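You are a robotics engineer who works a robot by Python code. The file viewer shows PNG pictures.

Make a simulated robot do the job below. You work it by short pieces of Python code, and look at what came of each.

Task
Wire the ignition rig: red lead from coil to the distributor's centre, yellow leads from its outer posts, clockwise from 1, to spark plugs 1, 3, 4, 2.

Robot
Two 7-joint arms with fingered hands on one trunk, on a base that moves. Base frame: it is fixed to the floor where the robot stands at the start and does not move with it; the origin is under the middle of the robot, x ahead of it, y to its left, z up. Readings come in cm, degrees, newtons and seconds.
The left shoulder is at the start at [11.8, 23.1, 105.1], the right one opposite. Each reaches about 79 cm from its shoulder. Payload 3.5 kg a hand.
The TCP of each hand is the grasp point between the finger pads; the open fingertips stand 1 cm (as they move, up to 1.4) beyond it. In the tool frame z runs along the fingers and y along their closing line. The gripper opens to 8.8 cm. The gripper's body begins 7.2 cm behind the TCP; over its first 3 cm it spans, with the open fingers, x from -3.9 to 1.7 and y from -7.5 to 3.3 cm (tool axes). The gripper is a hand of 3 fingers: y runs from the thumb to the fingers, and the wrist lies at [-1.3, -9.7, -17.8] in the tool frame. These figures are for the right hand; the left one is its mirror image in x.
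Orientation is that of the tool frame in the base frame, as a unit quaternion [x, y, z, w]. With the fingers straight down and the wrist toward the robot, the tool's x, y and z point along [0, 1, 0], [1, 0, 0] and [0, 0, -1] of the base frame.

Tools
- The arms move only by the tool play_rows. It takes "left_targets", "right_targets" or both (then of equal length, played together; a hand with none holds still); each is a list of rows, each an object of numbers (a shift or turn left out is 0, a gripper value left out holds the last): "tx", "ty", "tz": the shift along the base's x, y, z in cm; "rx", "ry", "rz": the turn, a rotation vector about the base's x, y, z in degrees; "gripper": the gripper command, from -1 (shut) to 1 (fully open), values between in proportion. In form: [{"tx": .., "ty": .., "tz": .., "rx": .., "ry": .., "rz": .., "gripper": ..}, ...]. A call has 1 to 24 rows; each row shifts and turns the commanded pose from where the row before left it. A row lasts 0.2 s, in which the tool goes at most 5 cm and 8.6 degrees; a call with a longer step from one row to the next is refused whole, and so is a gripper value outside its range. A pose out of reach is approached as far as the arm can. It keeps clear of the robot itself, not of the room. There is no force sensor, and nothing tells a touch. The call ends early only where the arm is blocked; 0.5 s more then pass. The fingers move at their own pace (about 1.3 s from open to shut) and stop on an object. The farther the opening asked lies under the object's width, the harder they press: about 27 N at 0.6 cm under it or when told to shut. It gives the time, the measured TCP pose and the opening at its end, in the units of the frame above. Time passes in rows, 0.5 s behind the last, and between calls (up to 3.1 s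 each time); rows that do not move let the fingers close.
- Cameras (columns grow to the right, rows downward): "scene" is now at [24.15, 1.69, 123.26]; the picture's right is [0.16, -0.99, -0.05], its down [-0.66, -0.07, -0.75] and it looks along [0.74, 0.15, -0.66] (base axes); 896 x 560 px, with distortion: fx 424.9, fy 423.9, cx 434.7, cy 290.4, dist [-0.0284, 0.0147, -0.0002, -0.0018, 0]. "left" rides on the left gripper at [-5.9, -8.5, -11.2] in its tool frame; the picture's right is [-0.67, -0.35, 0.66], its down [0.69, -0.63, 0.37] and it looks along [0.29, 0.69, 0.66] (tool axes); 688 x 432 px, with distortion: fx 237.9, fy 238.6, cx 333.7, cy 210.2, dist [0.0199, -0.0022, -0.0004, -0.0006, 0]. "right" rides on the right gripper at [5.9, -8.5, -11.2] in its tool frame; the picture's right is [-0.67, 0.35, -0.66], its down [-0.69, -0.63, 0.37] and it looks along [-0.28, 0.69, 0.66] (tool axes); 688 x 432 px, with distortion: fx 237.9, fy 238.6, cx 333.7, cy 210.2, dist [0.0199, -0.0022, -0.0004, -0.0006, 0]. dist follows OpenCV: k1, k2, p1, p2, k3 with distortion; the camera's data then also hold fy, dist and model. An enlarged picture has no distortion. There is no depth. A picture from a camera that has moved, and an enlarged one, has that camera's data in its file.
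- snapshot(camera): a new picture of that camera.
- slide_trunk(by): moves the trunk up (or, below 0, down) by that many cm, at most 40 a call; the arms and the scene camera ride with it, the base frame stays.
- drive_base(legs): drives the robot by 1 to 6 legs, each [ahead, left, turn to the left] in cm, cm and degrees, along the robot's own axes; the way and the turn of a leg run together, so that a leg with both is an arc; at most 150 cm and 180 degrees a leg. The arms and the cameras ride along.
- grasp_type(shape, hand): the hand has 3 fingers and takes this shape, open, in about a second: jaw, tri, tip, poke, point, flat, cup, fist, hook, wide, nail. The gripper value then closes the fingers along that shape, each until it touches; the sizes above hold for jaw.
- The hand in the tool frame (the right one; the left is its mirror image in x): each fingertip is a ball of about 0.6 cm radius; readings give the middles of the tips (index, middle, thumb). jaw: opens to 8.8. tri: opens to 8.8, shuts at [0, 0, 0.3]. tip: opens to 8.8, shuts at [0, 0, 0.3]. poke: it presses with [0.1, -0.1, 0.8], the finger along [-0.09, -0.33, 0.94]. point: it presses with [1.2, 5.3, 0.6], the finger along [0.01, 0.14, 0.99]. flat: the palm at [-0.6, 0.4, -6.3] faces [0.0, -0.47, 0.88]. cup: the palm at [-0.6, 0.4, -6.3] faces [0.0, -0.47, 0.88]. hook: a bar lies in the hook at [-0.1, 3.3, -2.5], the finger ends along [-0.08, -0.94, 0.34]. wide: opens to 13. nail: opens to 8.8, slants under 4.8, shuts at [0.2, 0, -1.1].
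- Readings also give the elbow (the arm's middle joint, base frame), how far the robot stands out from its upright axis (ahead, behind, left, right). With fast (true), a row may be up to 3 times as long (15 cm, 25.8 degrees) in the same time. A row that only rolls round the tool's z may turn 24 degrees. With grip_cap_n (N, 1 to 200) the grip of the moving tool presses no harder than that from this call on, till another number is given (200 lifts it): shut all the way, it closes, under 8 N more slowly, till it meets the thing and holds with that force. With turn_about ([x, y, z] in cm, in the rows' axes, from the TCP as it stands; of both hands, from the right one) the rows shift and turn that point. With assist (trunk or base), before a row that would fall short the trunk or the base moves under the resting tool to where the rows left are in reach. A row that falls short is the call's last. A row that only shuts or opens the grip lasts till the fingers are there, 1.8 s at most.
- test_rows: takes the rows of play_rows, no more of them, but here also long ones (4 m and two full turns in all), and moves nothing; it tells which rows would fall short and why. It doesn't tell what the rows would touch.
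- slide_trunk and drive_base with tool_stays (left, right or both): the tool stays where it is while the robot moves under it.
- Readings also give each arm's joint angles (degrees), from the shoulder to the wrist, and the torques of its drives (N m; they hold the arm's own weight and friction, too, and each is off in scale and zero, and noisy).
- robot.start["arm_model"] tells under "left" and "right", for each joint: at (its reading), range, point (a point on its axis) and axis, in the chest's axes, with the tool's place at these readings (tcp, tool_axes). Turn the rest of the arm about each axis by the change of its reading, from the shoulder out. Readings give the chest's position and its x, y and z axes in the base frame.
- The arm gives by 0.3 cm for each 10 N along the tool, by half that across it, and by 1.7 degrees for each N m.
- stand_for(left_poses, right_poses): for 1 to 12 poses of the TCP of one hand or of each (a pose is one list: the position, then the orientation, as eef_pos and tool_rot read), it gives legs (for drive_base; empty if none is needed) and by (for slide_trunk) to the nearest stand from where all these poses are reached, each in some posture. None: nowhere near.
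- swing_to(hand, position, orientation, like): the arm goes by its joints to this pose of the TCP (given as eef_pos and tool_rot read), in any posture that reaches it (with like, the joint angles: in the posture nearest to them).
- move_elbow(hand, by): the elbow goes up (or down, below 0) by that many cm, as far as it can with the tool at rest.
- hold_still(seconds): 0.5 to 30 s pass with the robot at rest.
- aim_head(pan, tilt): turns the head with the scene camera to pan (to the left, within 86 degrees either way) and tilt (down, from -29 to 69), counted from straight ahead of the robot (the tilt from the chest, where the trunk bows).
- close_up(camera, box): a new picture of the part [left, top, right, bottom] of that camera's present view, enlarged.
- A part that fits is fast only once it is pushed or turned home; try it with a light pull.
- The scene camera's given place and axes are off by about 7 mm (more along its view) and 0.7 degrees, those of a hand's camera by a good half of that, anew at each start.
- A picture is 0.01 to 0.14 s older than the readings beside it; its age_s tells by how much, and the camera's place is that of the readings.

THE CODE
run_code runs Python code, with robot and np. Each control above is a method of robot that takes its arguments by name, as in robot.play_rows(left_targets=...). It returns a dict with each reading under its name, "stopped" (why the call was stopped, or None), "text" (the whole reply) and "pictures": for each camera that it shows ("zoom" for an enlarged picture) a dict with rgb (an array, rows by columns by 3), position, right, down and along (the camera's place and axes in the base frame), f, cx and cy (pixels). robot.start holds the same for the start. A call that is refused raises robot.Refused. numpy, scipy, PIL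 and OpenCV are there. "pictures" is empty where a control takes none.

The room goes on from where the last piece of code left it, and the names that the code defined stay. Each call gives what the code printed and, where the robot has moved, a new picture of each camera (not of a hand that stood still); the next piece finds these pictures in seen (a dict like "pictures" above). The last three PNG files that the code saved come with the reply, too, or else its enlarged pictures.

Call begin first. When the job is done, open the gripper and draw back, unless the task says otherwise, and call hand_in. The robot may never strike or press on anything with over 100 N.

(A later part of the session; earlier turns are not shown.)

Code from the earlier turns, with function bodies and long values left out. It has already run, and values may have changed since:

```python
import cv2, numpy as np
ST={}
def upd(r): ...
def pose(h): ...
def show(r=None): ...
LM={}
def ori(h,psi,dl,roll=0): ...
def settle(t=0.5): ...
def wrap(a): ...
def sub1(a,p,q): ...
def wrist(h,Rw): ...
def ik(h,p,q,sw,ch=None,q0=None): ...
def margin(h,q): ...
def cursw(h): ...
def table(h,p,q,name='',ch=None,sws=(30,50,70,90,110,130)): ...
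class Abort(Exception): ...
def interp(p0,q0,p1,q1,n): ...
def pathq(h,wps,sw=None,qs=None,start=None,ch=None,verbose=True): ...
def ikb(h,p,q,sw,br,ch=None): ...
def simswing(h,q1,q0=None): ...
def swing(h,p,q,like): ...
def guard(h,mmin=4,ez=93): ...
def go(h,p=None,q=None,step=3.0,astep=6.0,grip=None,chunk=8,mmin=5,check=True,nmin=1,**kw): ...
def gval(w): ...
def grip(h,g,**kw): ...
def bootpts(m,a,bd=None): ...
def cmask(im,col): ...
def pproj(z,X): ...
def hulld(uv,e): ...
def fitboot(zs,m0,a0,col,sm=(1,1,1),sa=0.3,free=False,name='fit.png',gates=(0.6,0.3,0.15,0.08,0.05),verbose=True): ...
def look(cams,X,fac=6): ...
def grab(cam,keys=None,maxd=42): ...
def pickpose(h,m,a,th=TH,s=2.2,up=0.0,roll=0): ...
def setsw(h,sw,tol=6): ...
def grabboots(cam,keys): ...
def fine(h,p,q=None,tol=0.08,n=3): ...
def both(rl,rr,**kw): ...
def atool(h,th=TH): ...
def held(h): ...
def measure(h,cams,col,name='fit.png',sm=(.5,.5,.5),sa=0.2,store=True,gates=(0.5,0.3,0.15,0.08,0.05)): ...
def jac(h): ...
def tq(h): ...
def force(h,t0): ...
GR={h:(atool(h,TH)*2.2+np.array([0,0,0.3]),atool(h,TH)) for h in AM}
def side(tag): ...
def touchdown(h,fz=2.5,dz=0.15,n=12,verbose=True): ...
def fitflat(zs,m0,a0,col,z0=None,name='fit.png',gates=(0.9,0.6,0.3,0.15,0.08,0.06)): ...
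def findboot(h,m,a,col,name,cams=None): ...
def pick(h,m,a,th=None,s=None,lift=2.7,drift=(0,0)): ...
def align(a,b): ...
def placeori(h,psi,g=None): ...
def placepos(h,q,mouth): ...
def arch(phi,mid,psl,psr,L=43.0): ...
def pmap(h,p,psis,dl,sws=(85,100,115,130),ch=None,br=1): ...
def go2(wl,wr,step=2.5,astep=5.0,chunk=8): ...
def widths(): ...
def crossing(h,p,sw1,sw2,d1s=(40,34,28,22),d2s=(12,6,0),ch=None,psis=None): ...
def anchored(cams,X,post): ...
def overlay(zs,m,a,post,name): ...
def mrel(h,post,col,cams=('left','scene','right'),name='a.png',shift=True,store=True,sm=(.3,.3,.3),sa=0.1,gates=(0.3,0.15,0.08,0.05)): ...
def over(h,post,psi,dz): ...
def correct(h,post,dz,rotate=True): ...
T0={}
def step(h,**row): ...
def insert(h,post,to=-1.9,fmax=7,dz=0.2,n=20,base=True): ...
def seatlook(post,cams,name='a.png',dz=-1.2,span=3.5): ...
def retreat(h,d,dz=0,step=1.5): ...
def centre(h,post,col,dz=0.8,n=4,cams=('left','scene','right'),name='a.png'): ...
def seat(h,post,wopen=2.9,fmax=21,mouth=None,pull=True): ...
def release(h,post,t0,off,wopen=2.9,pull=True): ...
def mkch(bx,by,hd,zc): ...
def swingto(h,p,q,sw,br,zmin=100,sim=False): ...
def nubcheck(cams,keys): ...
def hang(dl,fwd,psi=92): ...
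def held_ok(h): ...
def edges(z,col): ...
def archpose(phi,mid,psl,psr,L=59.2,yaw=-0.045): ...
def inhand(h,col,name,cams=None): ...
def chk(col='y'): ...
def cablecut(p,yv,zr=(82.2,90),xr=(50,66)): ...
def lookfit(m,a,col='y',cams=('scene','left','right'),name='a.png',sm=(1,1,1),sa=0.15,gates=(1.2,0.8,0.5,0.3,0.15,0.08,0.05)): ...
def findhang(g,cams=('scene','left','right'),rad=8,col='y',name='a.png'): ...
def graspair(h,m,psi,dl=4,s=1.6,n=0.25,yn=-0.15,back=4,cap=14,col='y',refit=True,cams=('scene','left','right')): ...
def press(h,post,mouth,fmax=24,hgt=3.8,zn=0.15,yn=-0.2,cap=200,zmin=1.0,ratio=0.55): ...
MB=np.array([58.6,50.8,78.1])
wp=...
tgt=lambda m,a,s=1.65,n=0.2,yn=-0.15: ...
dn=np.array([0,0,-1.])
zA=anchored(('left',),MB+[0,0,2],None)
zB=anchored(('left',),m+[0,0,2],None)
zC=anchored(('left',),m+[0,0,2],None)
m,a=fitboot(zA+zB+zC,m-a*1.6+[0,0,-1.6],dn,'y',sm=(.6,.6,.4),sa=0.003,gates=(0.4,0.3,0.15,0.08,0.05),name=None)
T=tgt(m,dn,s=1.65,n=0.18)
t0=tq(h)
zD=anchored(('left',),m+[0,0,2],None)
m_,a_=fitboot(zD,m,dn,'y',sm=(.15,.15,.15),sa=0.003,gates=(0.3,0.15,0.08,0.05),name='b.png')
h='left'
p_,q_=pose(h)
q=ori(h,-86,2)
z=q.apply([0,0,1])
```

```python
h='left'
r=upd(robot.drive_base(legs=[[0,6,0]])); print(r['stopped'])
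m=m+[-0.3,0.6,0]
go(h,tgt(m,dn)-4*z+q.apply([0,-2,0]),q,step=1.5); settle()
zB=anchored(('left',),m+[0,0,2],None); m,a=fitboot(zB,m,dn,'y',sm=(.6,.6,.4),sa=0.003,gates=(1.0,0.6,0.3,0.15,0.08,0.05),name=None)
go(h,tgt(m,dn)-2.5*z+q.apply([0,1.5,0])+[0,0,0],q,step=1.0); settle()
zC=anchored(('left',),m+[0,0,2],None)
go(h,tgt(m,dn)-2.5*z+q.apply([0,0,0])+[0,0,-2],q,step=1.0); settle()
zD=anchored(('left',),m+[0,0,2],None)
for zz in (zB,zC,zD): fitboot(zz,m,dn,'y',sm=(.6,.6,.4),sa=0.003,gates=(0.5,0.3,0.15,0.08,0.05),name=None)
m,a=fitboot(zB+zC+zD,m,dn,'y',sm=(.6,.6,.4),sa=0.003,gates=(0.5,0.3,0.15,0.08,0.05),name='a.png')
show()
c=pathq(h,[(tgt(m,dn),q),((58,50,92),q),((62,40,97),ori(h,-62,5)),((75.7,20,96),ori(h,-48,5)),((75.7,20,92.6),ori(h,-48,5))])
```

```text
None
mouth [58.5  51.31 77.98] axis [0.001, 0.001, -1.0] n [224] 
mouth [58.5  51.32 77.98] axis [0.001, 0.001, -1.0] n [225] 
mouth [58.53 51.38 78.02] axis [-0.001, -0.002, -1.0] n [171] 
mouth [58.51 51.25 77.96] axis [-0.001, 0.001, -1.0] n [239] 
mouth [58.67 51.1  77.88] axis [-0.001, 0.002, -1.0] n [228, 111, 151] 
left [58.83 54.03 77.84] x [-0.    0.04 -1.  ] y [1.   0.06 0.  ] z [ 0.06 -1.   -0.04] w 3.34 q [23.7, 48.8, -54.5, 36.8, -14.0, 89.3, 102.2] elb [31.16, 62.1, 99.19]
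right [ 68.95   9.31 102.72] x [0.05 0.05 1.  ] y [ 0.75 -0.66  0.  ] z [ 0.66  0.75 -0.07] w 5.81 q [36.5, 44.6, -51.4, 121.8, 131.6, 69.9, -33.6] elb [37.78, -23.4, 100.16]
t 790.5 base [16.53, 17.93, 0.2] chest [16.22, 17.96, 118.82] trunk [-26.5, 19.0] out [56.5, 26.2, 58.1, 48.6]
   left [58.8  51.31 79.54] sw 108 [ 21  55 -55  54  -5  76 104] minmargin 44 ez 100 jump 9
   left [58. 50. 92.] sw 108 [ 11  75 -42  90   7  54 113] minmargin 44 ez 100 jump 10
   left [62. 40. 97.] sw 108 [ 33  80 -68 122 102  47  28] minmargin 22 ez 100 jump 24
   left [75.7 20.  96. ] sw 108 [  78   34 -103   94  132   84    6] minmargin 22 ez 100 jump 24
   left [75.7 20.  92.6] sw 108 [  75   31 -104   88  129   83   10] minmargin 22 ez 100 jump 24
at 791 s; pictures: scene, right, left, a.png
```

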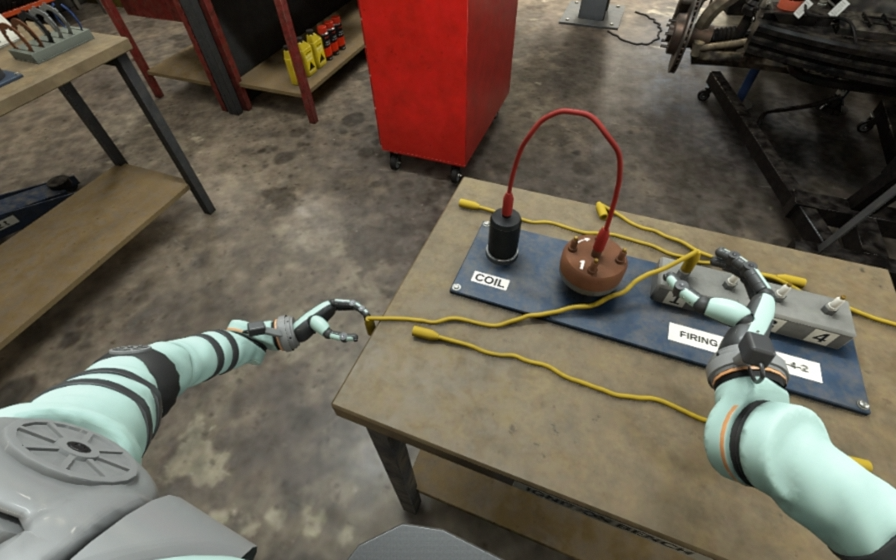

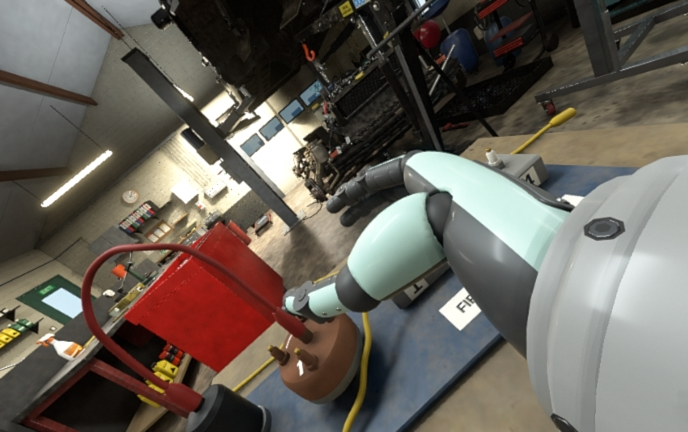

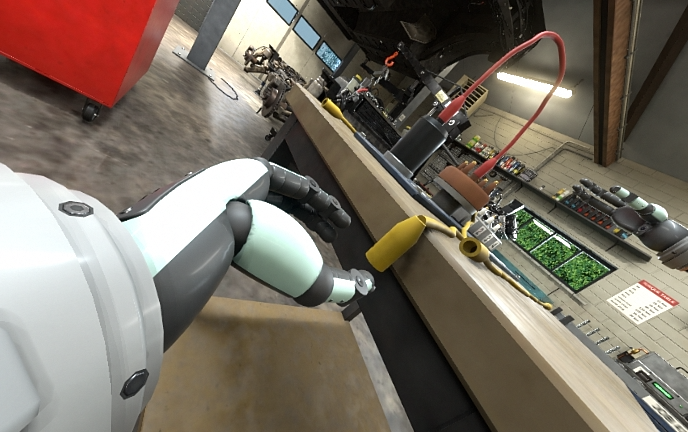

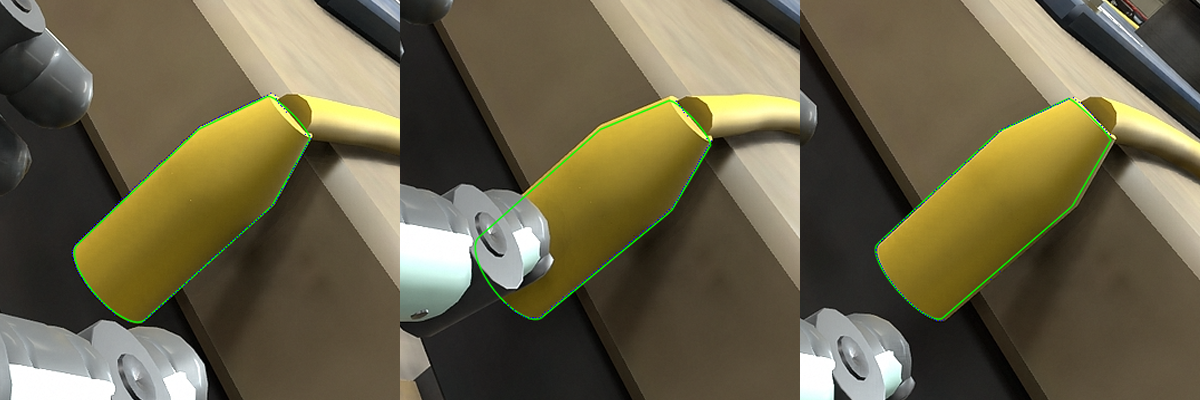

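```python
go('right',(66,1,99),ori('right',50,4),step=2)
h='left'; m=np.array([58.55,51.27,77.96])
grip(h,gval(2.8))
T=tgt(m,dn,s=1.65,n=0.25)
go(h,T-2.2*z,q,step=1); fine(h,T-2.2*z,q,n=2); t0=tq(h)
go(h,T,q,step=0.5); print(fine(h,T,q,n=2,tol=0.08),force(h,t0))
zD=anchored(('left',),m+[0,0,2],None); m_,a_=fitboot(zD,m,dn,'y',sm=(.15,.15,.15),sa=0.003,gates=(0.3,0.15,0.08,0.05),name='b.png')
p_,q_=pose(h); print('tool',q_.inv().apply(m_+[0,0,1.65]-p_),ST[h+'_fingertips'])
```

```text
[-0.13  0.04 -0.06] [-0.61  1.4  -0.08]
mouth [58.45 51.36 78.03] axis [0.001, 0.0, -1.0] n [155] 
tool [-0.12 -0.12  0.19] [[-0.71, 2.08, 0.43], [0.6, 2.01, 0.33], [0.05, -2.11, 0.32]]
at 800 s; pictures: scene, right, left, b.png
```

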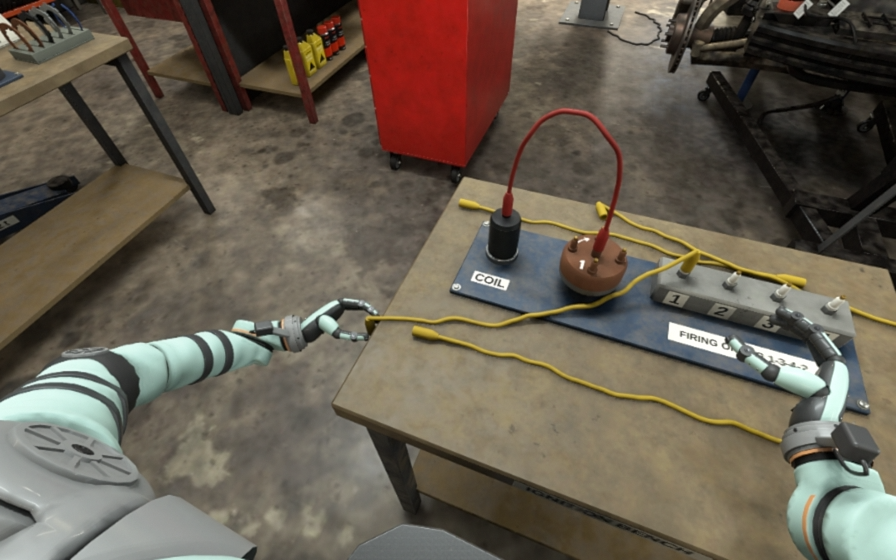

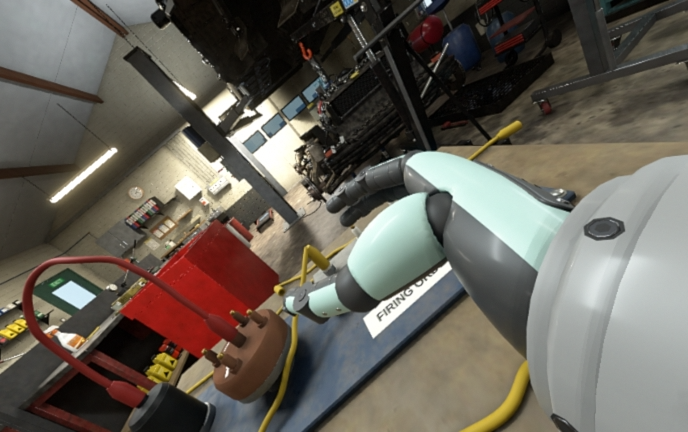

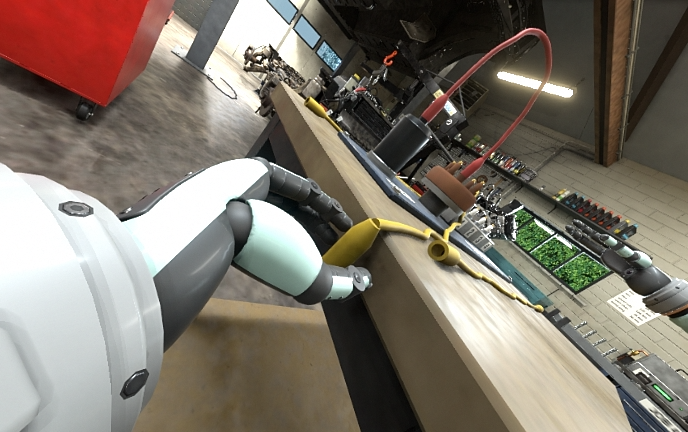

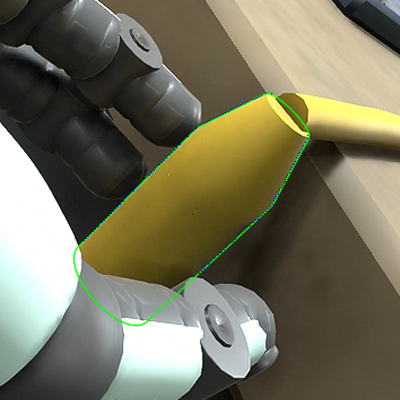

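```python
h='left'; m=m_.copy()
grip(h,-1,grip_cap_n=14); settle(0.8); p_,q_=pose(h); GR[h]=(q_.inv().apply(m-p_),q_.inv().apply(dn)); print('closed',ST[h+'_gripper_width'],ST[h+'_fingertips'],force(h,t0))
inhand(h,'y','a.png',cams=['left'])
```

```text
closed 1.0 [[-0.87, 1.22, 0.31], [0.85, 1.13, 0.3], [-0.01, -1.28, 0.27]] [-0.78  1.14 -0.06]
left s 1.54 nearest [-0.03 -0.06  0.41] theta 84 ay 0.124 n [158] w 1.0
at 802 s; pictures: scene, left, a.png
```

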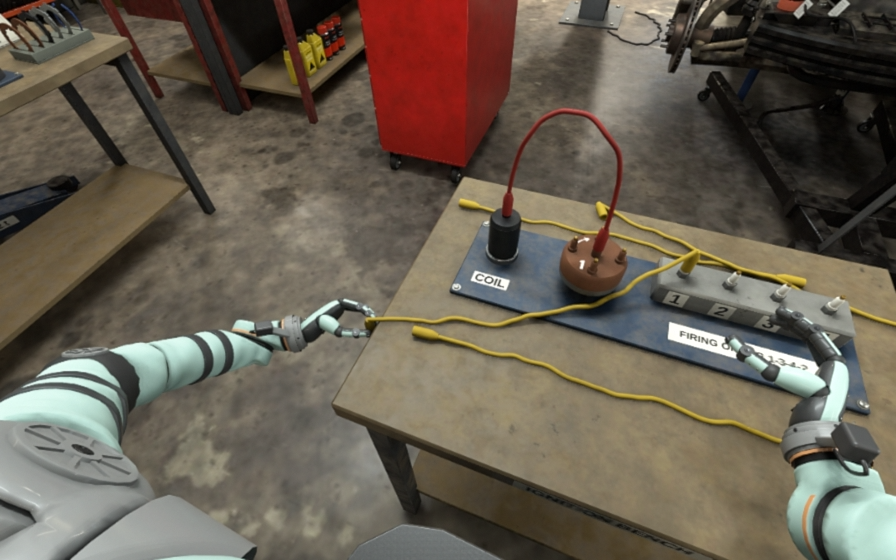

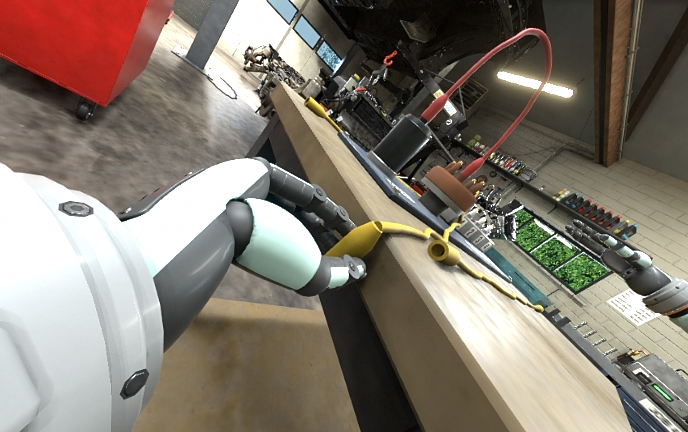

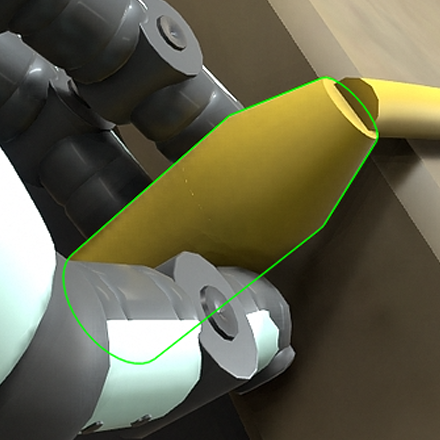

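```python
def sep(h):
    t=np.array(ST[h+'_fingertips']); return round(t[:2,1].mean()-t[2,1],2)
def carry(h,wps,step=1.0,astep=2.5,drop=0.17,s0=None):
    s0=s0 or sep(h)
    for P,Q in wps:
        go(h,P,Q,step=step,astep=astep); s=sep(h); print('  at',np.round(P,1),'sep',s,ST[h+'_gripper_width'])
        if s<s0-drop: print('grip changed'); return False
    return True
h='left'; p_,q_=pose(h)
ok=carry(h,[(p_+[0,0.1,3],q_),(p_+[0,0,7],q_),((60,49,90),q_),((63,45,93),ori(h,-72,3))])
settle(); inhand(h,'y','a.png',cams=['left']); show()
```

```text
at [58.6 51.7 82.6] sep 2.37 1.0
  at [58.6 51.6 86.6] sep 2.37 1.0
  at [60 49 90] sep 2.45 1.08
  at [63 45 93] sep 2.38 1.08
left s 1.56 nearest [-0.01 -0.13  0.34] theta 87 ay 0.088 n [135] w 1.08
left [62.98 44.98 93.  ] x [-0.02  0.05 -1.  ] y [0.95 0.31 0.  ] z [ 0.31 -0.95 -0.05] w 1.08 q [6.0, 64.0, -29.5, 101.6, 24.2, 22.7, 107.1] elb [23.37, 68.55, 104.13]
right [65.85  1.02 99.12] x [0.04 0.05 1.  ] y [ 0.76 -0.64  0.  ] z [ 0.64  0.76 -0.07] w 5.81 q [22.8, 58.4, -46.8, 124.6, 126.8, 54.9, -15.4] elb [30.77, -30.0, 102.53]
t 807.8 base [16.53, 17.93, 0.2] chest [16.18, 17.94, 118.82] trunk [-26.5, 19.0] out [53.5, 26.2, 57.8, 54.9]
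at 808 s; pictures: scene, left, a.png
```

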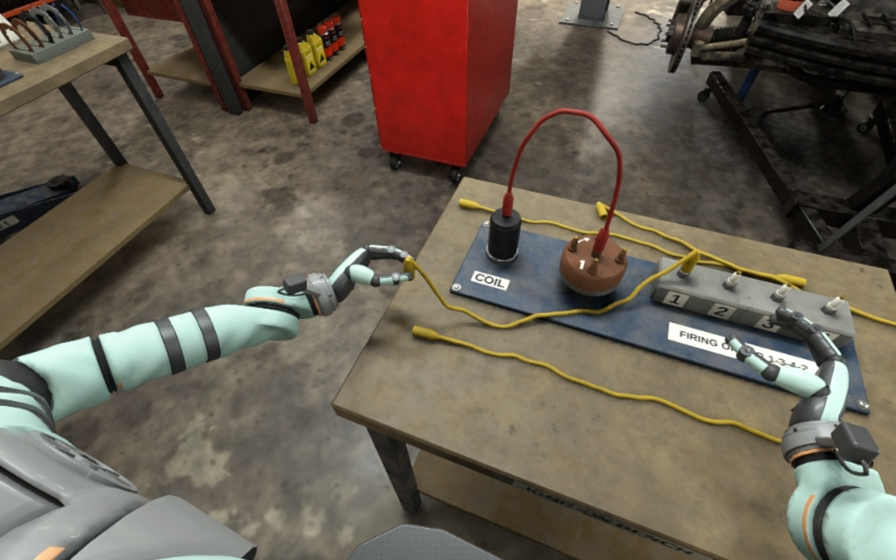

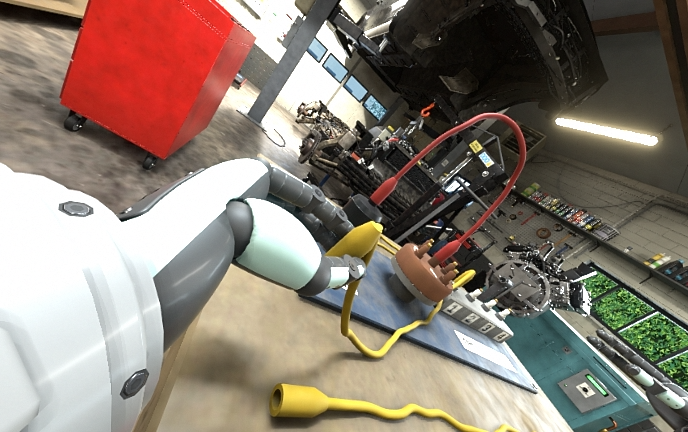

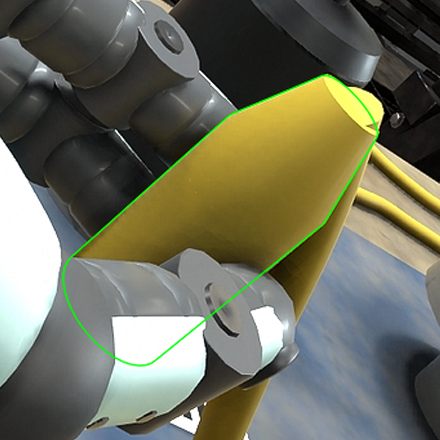

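```python
h='left'
c=pathq(h,[((66,38,91),ori(h,-65,7)),((67,30,91.5),ori(h,-58,7)),((69,25,97),ori(h,-50,4))],sw=125)
setsw(h,125); print(sep(h))
ok=carry(h,[((65,42,91.5),ori(h,-69,6)),((66,38,91),ori(h,-65,7)),((66.5,34,91),ori(h,-62,7)),((67,30,91.5),ori(h,-58,7))],step=0.8,astep=2)
settle(); inhand(h,'y','a.png',cams=['left']); show()
```

```text
left [66. 38. 91.] sw 125 [  62   68 -106  106   94   61   39] minmargin 38 ez 114 jump 66
   left [67.  30.  91.5] sw 125 [  76   52 -119  109  111   84   19] minmargin 28 ez 114 jump 66
   left [69. 25. 97.] sw 125 [  88   41 -121  112  124  102   11] minmargin 26 ez 114 jump 66
left sw 124 [44.5, 79.8, -87.4, 102.7, 65.7, 52.8, 66.6]
2.44
  at [65.  42.  91.5] sep 2.34 1.07
  at [66 38 91] sep 2.34 1.09
  at [66.5 34.  91. ] sep 2.34 1.09
  at [67.  30.  91.5] sep 2.34 1.09
left s 1.58 nearest [-0.02 -0.09  0.36] theta 87 ay 0.051 n [102] w 1.09
left [66.88 30.06 91.3 ] x [-0.06  0.1  -0.99] y [ 0.85  0.53 -0.  ] z [ 0.53 -0.84 -0.12] w 1.09 q [46.7, 56.6, -81.5, 110.1, 112.8, 60.8, 7.2] elb [38.77, 62.84, 106.2]
right [65.85  1.15 99.18] x [0.04 0.05 1.  ] y [ 0.76 -0.64  0.  ] z [ 0.64  0.76 -0.07] w 5.81 q [22.9, 58.5, -46.7, 124.8, 126.9, 55.0, -15.5] elb [30.91, -29.74, 102.59]
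t 816.0 base [16.53, 17.93, 0.2] chest [16.4, 17.96, 118.79] trunk [-26.5, 19.0] out [53.5, 26.2, 51.8, 54.9]
at 816 s; pictures: scene, left, a.png
```

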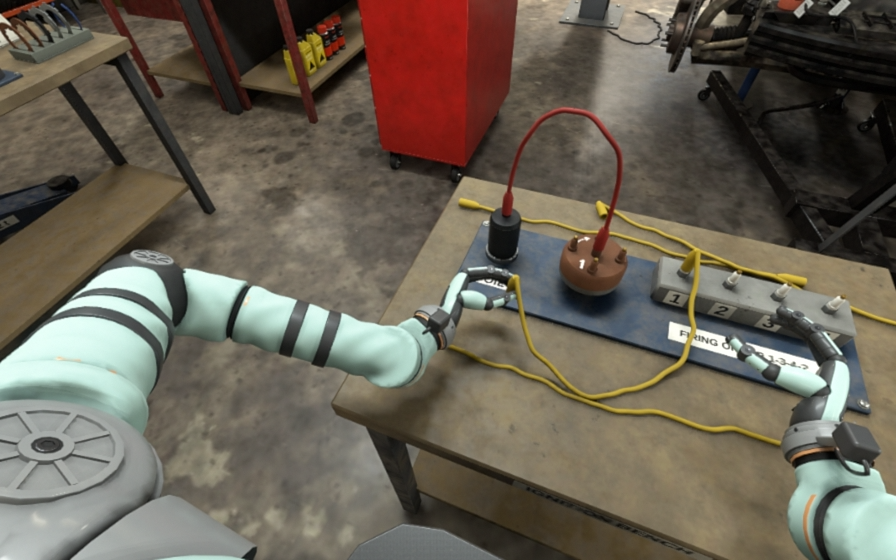

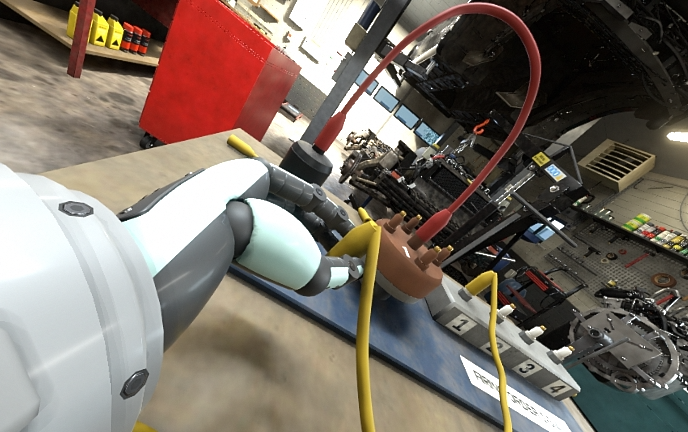

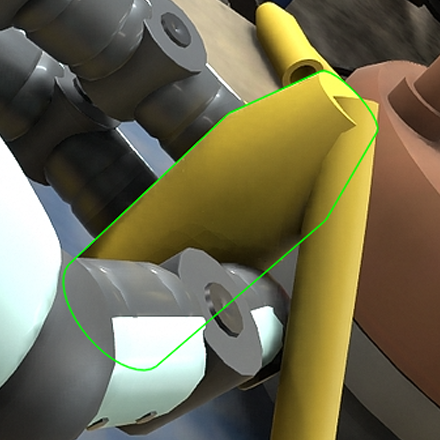

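```python
h='left'
P,Q=over(h,'D1',-50,2.0); print(P)
ok=carry(h,[((68,26,92.5),ori(h,-55,6)),((69,23.5,95),ori(h,-52,5)),((71,22,96.5),Q),(P,Q)],step=0.8,astep=2)
upd(robot.aim_head(pan=0,tilt=42)); settle()
m,a=mrel(h,'D1','y'); show()
```

```text
[75.53 20.3  96.25]
  at [68.  26.  92.5] sep 2.34 1.09
  at [69.  23.5 95. ] sep 2.34 1.09
  at [71.  22.  96.5] sep 2.34 1.09
  at [75.5 20.3 96.3] sep 2.34 1.09
    right nub offset cm [-0.175, -0.044] area 1.98
mouth [75.2  20.07 94.66] axis [-0.023, 0.039, -0.999] n [94, 6, 178] 
left ['left', 'scene', 'right'] s 1.59 nearest [ 0.02 -0.29  0.12] theta 89 | mouth-nub [-0.5   0.11  1.99] tilt 2.6 w 1.09
left [75.38 20.29 96.26] x [-0.08  0.01 -1.  ] y [ 0.77  0.64 -0.06] z [ 0.64 -0.77 -0.06] w 1.09 q [57.0, 36.1, -75.2, 95.6, 128.0, 68.6, -6.0] elb [45.6, 53.38, 104.2]
right [65.85  1.12 99.18] x [0.04 0.05 1.  ] y [ 0.76 -0.64  0.  ] z [ 0.64  0.76 -0.07] w 5.81 q [22.8, 58.4, -46.8, 124.7, 126.7, 54.9, -15.4] elb [30.82, -29.97, 102.73]
t 823.5 base [16.53, 17.93, 0.2] chest [16.26, 17.75, 118.94] trunk [-26.5, 19.0] out [61.6, 26.2, 41.2, 55.0]
at 823 s; pictures: scene, left, a.png
```

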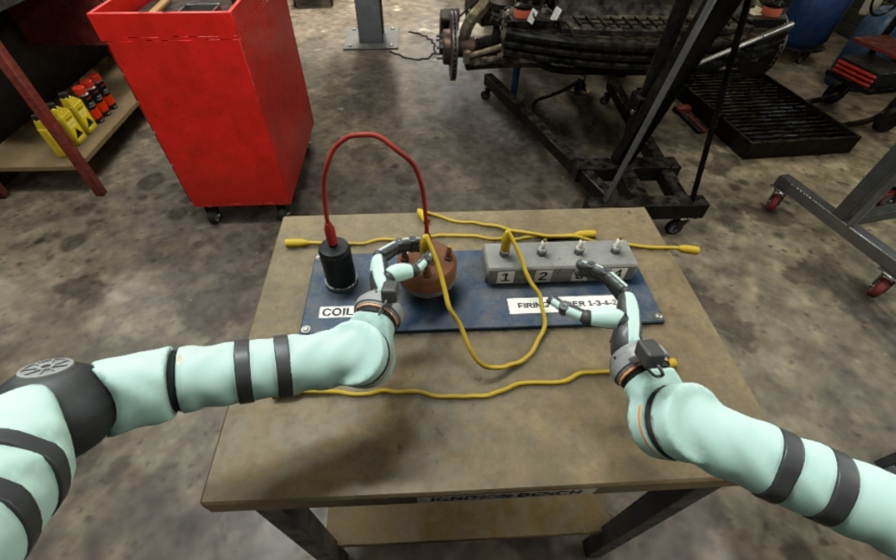

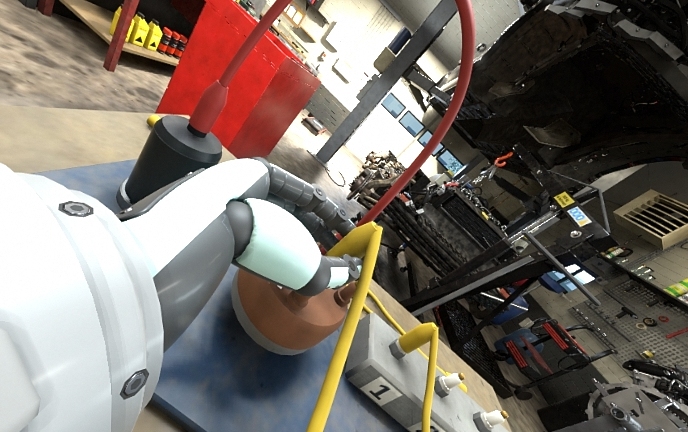

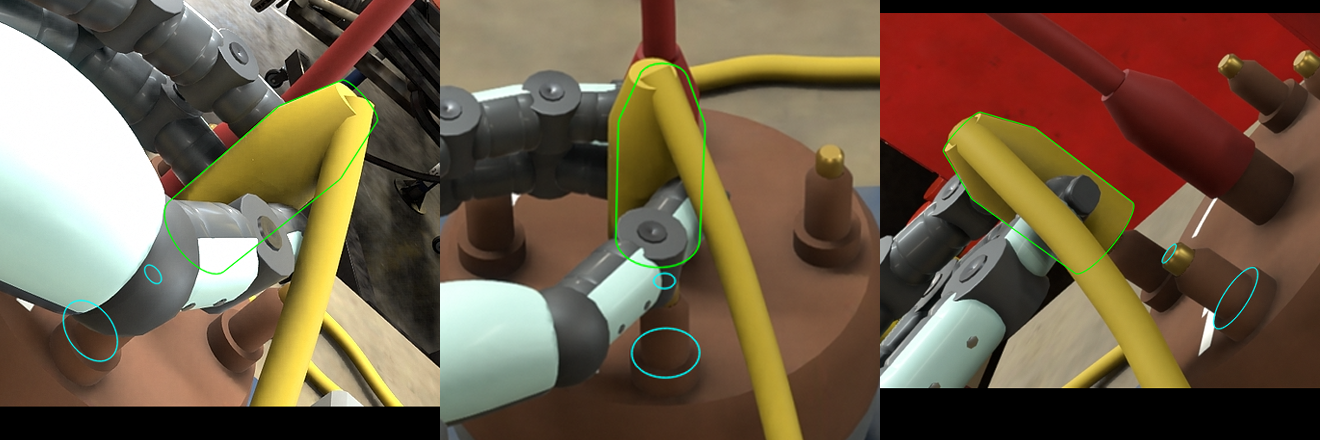

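```python
h='left'; p_,q_=pose(h)
T=p_+[0.48,-0.22,-0.9]; go(h,T,step=0.4,check=False); print(fine(h,T,n=2))
m,a=mrel(h,'D1','y',shift=False); print(sep(h))
zs=seatlook('D1',('left','scene','right'),name='b.png',dz=1.2,span=8)
```

```text
[ 0.04 -0.02  0.04]
mouth [75.64 19.96 93.86] axis [0.027, 0.099, -0.995] n [43, 25, 173] 
left ['left', 'scene', 'right'] s 1.52 nearest [ 0.05 -0.38 -0.  ] theta 90 | mouth-nub [-0.05 -0.    1.19] tilt 5.9 w 1.09
2.34
at 826 s; pictures: scene, left, a.png, b.png
```

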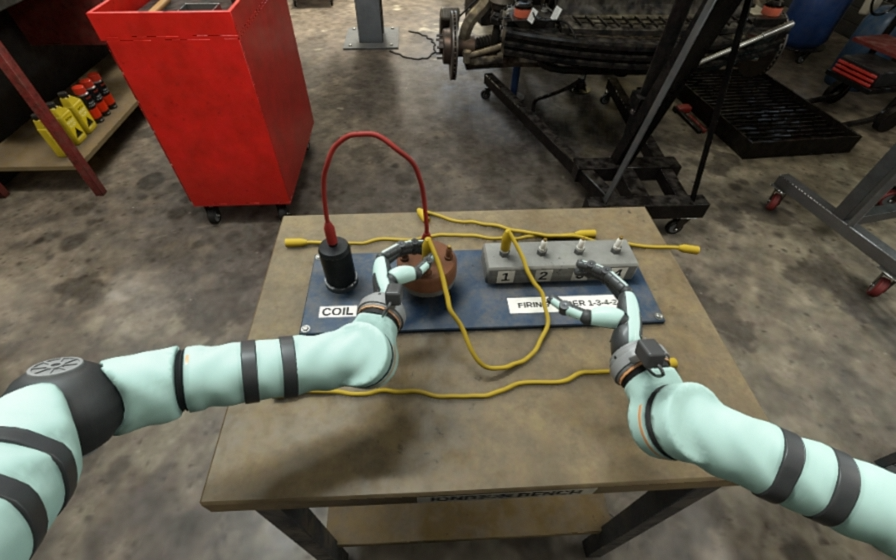

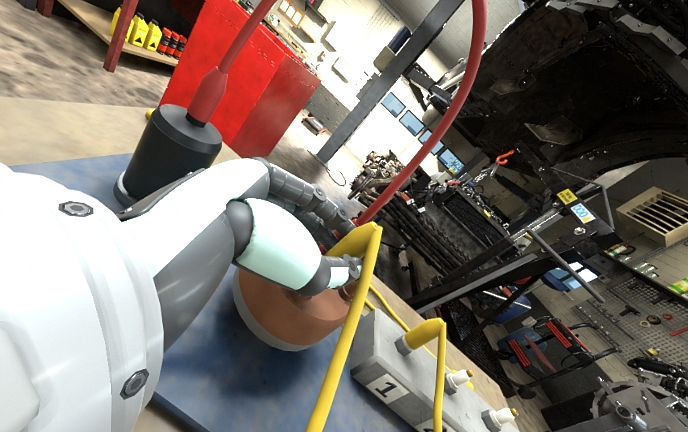

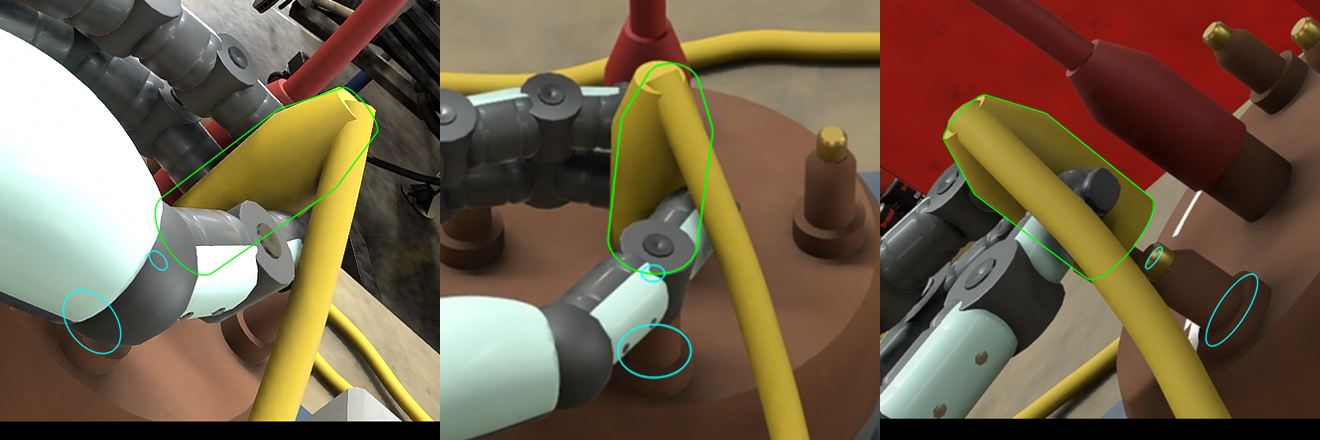

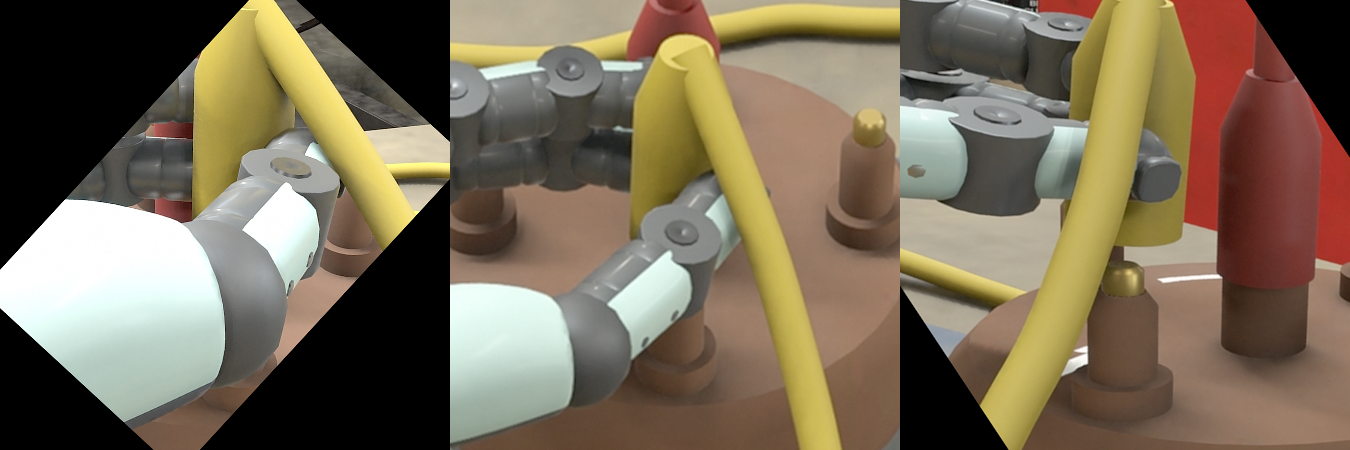

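```python
h='left'; p_,q_=pose(h); a=np.array([-0.03,0.043,-1]); a/=np.linalg.norm(a)
GR[h]=(q_.inv().apply(LM['D1']+[0.02,-0.02,0.95]-p_),q_.inv().apply(a)); print(GR[h])
correct(h,'D1',0.7,rotate=True)
zs=seatlook('D1',('left','scene','right'),name='a.png',dz=1.2,span=8)
insert(h,'D1',fmax=7)
zs=seatlook('D1',('left','scene','right'),name='b.png',dz=0.3,span=7)
```

```text
(array([ 1.79, -0.11,  0.07]), array([1.  , 0.06, 0.01]))
   [0.03 0.04 0.4 ] [ 0. -0. -0.] 1.09
   [0.08 0.01 0.32] [ 0.94 -0.3   0.23] 1.09
   [-0.01 -0.12  0.07] [0.57 0.09 0.29] 1.09
   [ 0.1   0.13 -0.06] [ 0.83 -0.75 -0.16] 1.09
   [-0.14 -0.2  -0.25] [-0.08  0.47  0.18] 1.09
   [-0.02  0.11 -0.41] [ 0.87 -0.94 -0.24] 1.09
   [ 0.07 -0.04 -0.6 ] [-0.65  0.35  0.33] 1.09
   [-0.04 -0.06 -0.82] [ 0.07 -0.31  1.86] 1.1
   [-0.01  0.13 -1.11] [ 0.31 -0.14  3.86] 1.1
   [-0.03  0.05 -1.18] [0.95 0.16 5.01] 1.1
   [-0.1  -0.08 -1.32] [0.72 0.33 4.15] 1.11
   [-0.05  0.1  -1.56] [ 0.71 -0.42  4.65] 1.1
   [-0.14  0.01 -1.71] [2.08 0.17 8.25] 1.1
at 834 s; pictures: scene, left, a.png, b.png
```

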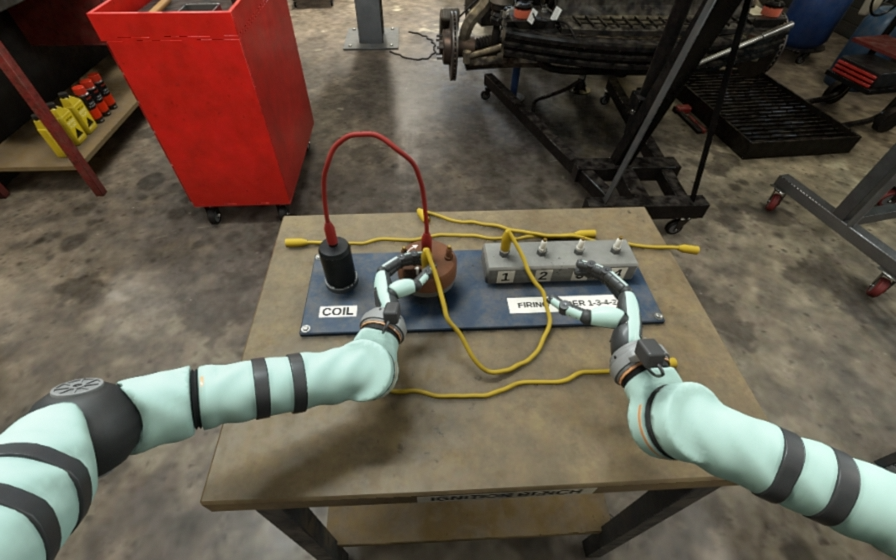

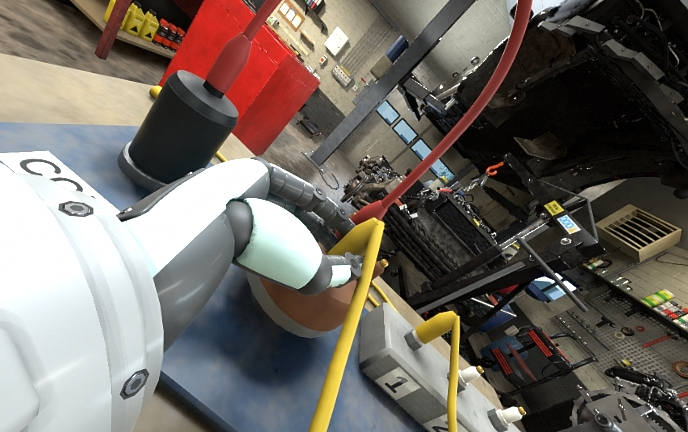

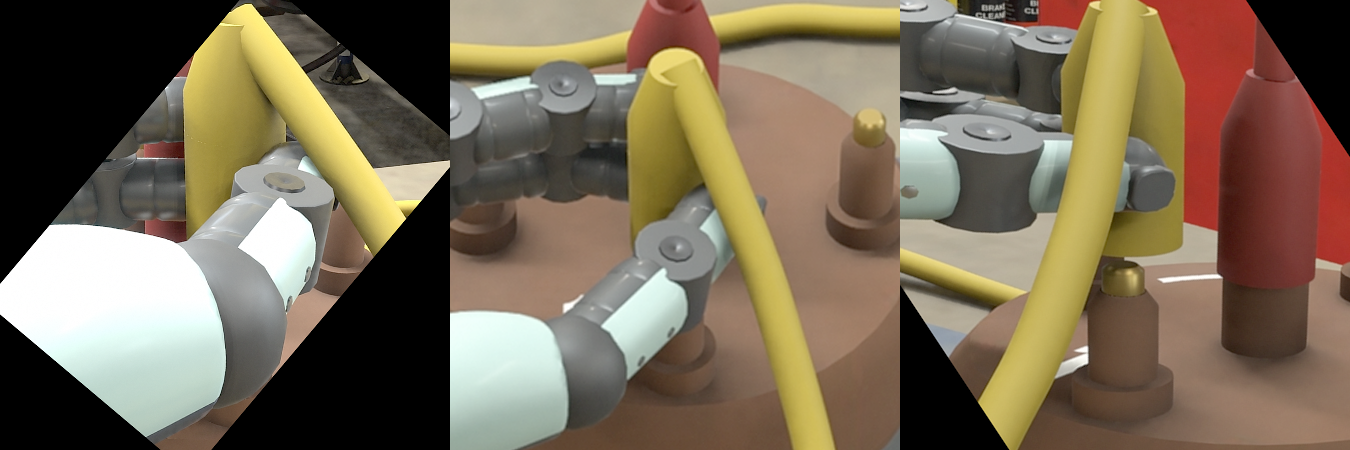

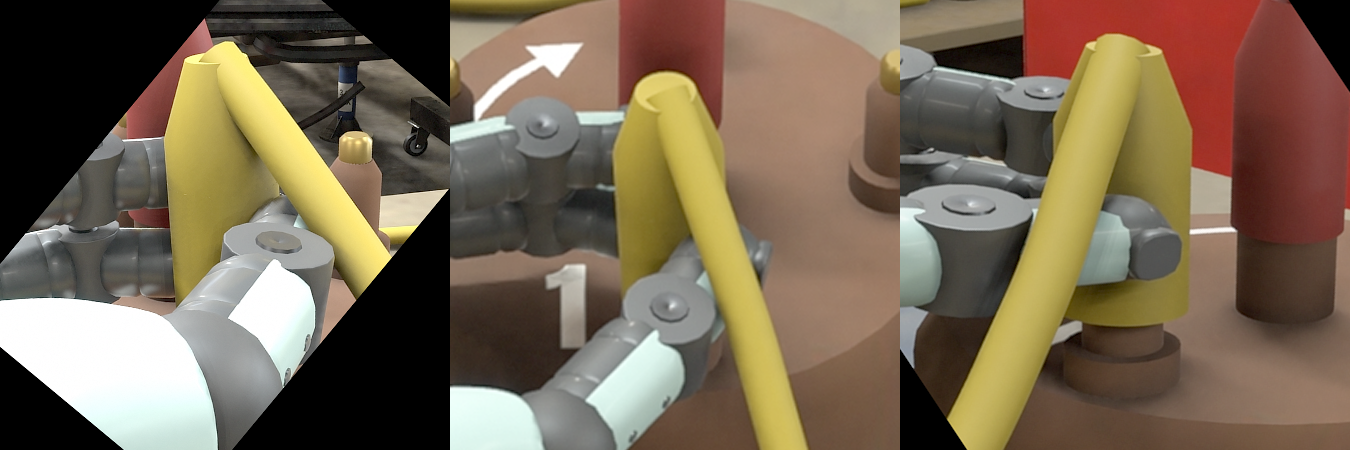

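```python
h='left'
grip(h,-1,grip_cap_n=200); settle(); print(sep(h),ST[h+'_fingertips'],force(h,T0[h]))
p0,q0=pose(h)
for i in range(7):
    e=(pose(h)[0]-p0); lat=np.clip(-e[:2]*0.4,-0.06,0.06)*(np.linalg.norm(e[:2])>0.15)
    step(h,tz=-0.18,tx=lat[0],ty=lat[1]); F=force(h,T0[h]); e=pose(h)[0]-p0; print(e,F,sep(h),ST[h+'_fingertips'])
    if F[2]>22 or np.linalg.norm(F[:2])>8 or sep(h)<1.9 or e[2]<-0.85: break
zs=seatlook('D1',('left','scene','right'),name='b.png',dz=0.3,span=7)
```

```text
2.16 [[-1.29, 0.83, 0.39], [1.17, 1.0, 0.25], [-0.22, -1.25, 0.26]] [-0.05  0.41  2.27]
[ 0.12 -0.02 -0.06] [1.88 0.71 6.09] 2.24 [[-1.29, 0.9, 0.4], [1.17, 1.0, 0.25], [-0.34, -1.29, 0.34]]
[ 0.05 -0.01 -0.17] [2.6  0.58 7.62] 2.26 [[-1.42, 0.94, 0.39], [1.17, 1.0, 0.25], [-0.34, -1.29, 0.34]]
[ 0.14 -0.13 -0.34] [-2.84  0.78  7.71] 2.3 [[-1.42, 0.94, 0.39], [1.12, 0.92, 0.33], [-0.49, -1.37, 0.32]]
[ 0.01 -0.09 -0.4 ] [ 0.35 -2.18  8.54] 2.26 [[-1.42, 0.94, 0.39], [1.02, 0.84, 0.27], [-0.49, -1.37, 0.32]]
[ 0.01 -0.09 -0.44] [ 0.33 -0.92 12.21] 2.26 [[-1.42, 0.94, 0.39], [1.02, 0.84, 0.27], [-0.49, -1.37, 0.32]]
[ 0.01 -0.2  -0.47] [ 0.51 -0.53 15.5 ] 2.26 [[-1.42, 0.94, 0.39], [1.02, 0.84, 0.27], [-0.49, -1.37, 0.32]]
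[ 0.   -0.19 -0.52] [ 0.37 -1.37 19.61] 2.26 [[-1.42, 0.94, 0.39], [0.86, 0.83, 0.33], [-0.49, -1.37, 0.32]]
at 839 s; pictures: scene, left, b.png
```

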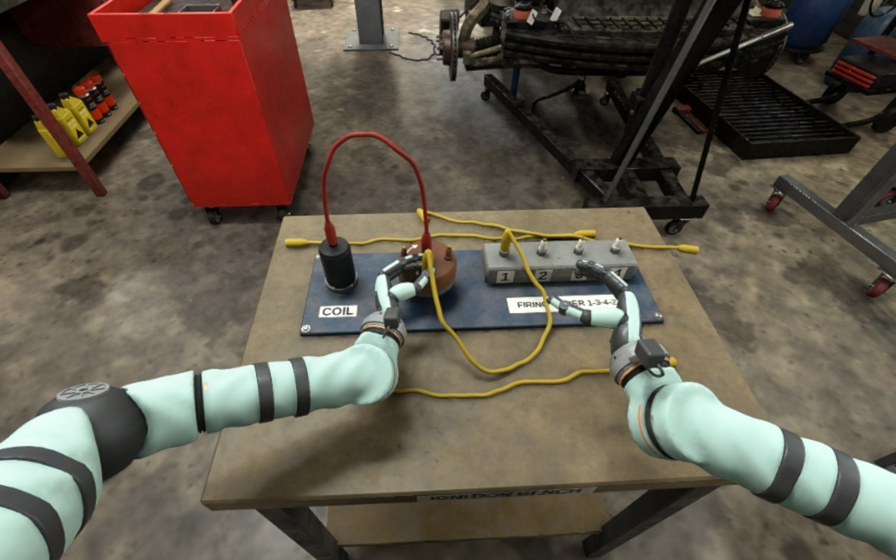

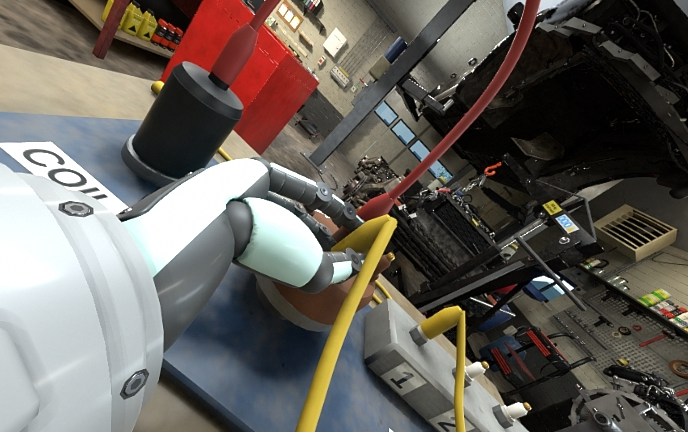

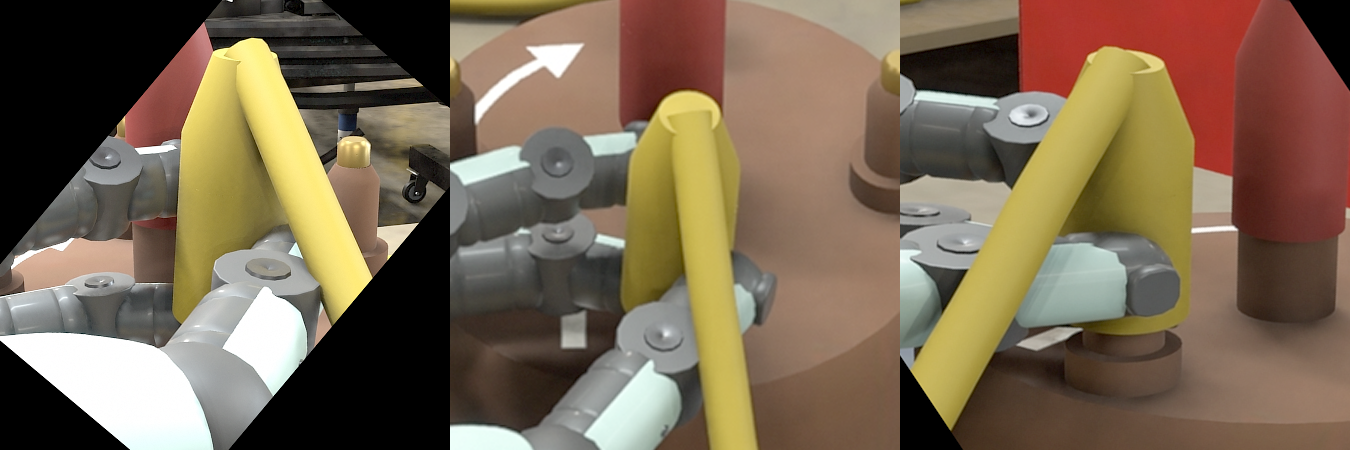

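```python
h='left'
for i in range(8):
    step(h,tz=0.15); F=force(h,T0[h])
    if F[2]<3.5: break
print(F)
grip(h,gval(3.0)); settle(); print(ST[h+'_fingertips'])
step(h,tz=0.35)
retreat(h,7,dz=0.3,step=0.7); settle()
zs=seatlook('D1',('left','scene','right'),name='b.png',dz=0.3,span=7); show()
```

```text
[-1.4  -2.8   2.08]
[[-0.71, 2.07, 0.4], [0.77, 2.17, 0.3], [-0.02, -2.25, 0.2]]
left [71.21 25.67 92.73] x [-0.04 -0.03 -1.  ] y [ 0.77  0.64 -0.05] z [ 0.64 -0.77 -0.  ] w 3.07 q [48.0, 43.3, -76.8, 101.1, 114.7, 69.1, 3.3] elb [41.51, 57.69, 102.66]
right [65.8   1.17 99.13] x [0.04 0.05 1.  ] y [ 0.76 -0.64  0.  ] z [ 0.64  0.76 -0.07] w 5.81 q [22.8, 58.4, -46.8, 124.6, 126.8, 54.9, -15.3] elb [30.76, -29.93, 102.61]
t 847.0 base [16.53, 17.93, 0.2] chest [16.11, 17.89, 118.94] trunk [-26.5, 19.0] out [58.1, 26.2, 45.8, 54.9]
at 847 s; pictures: scene, left, b.png
```

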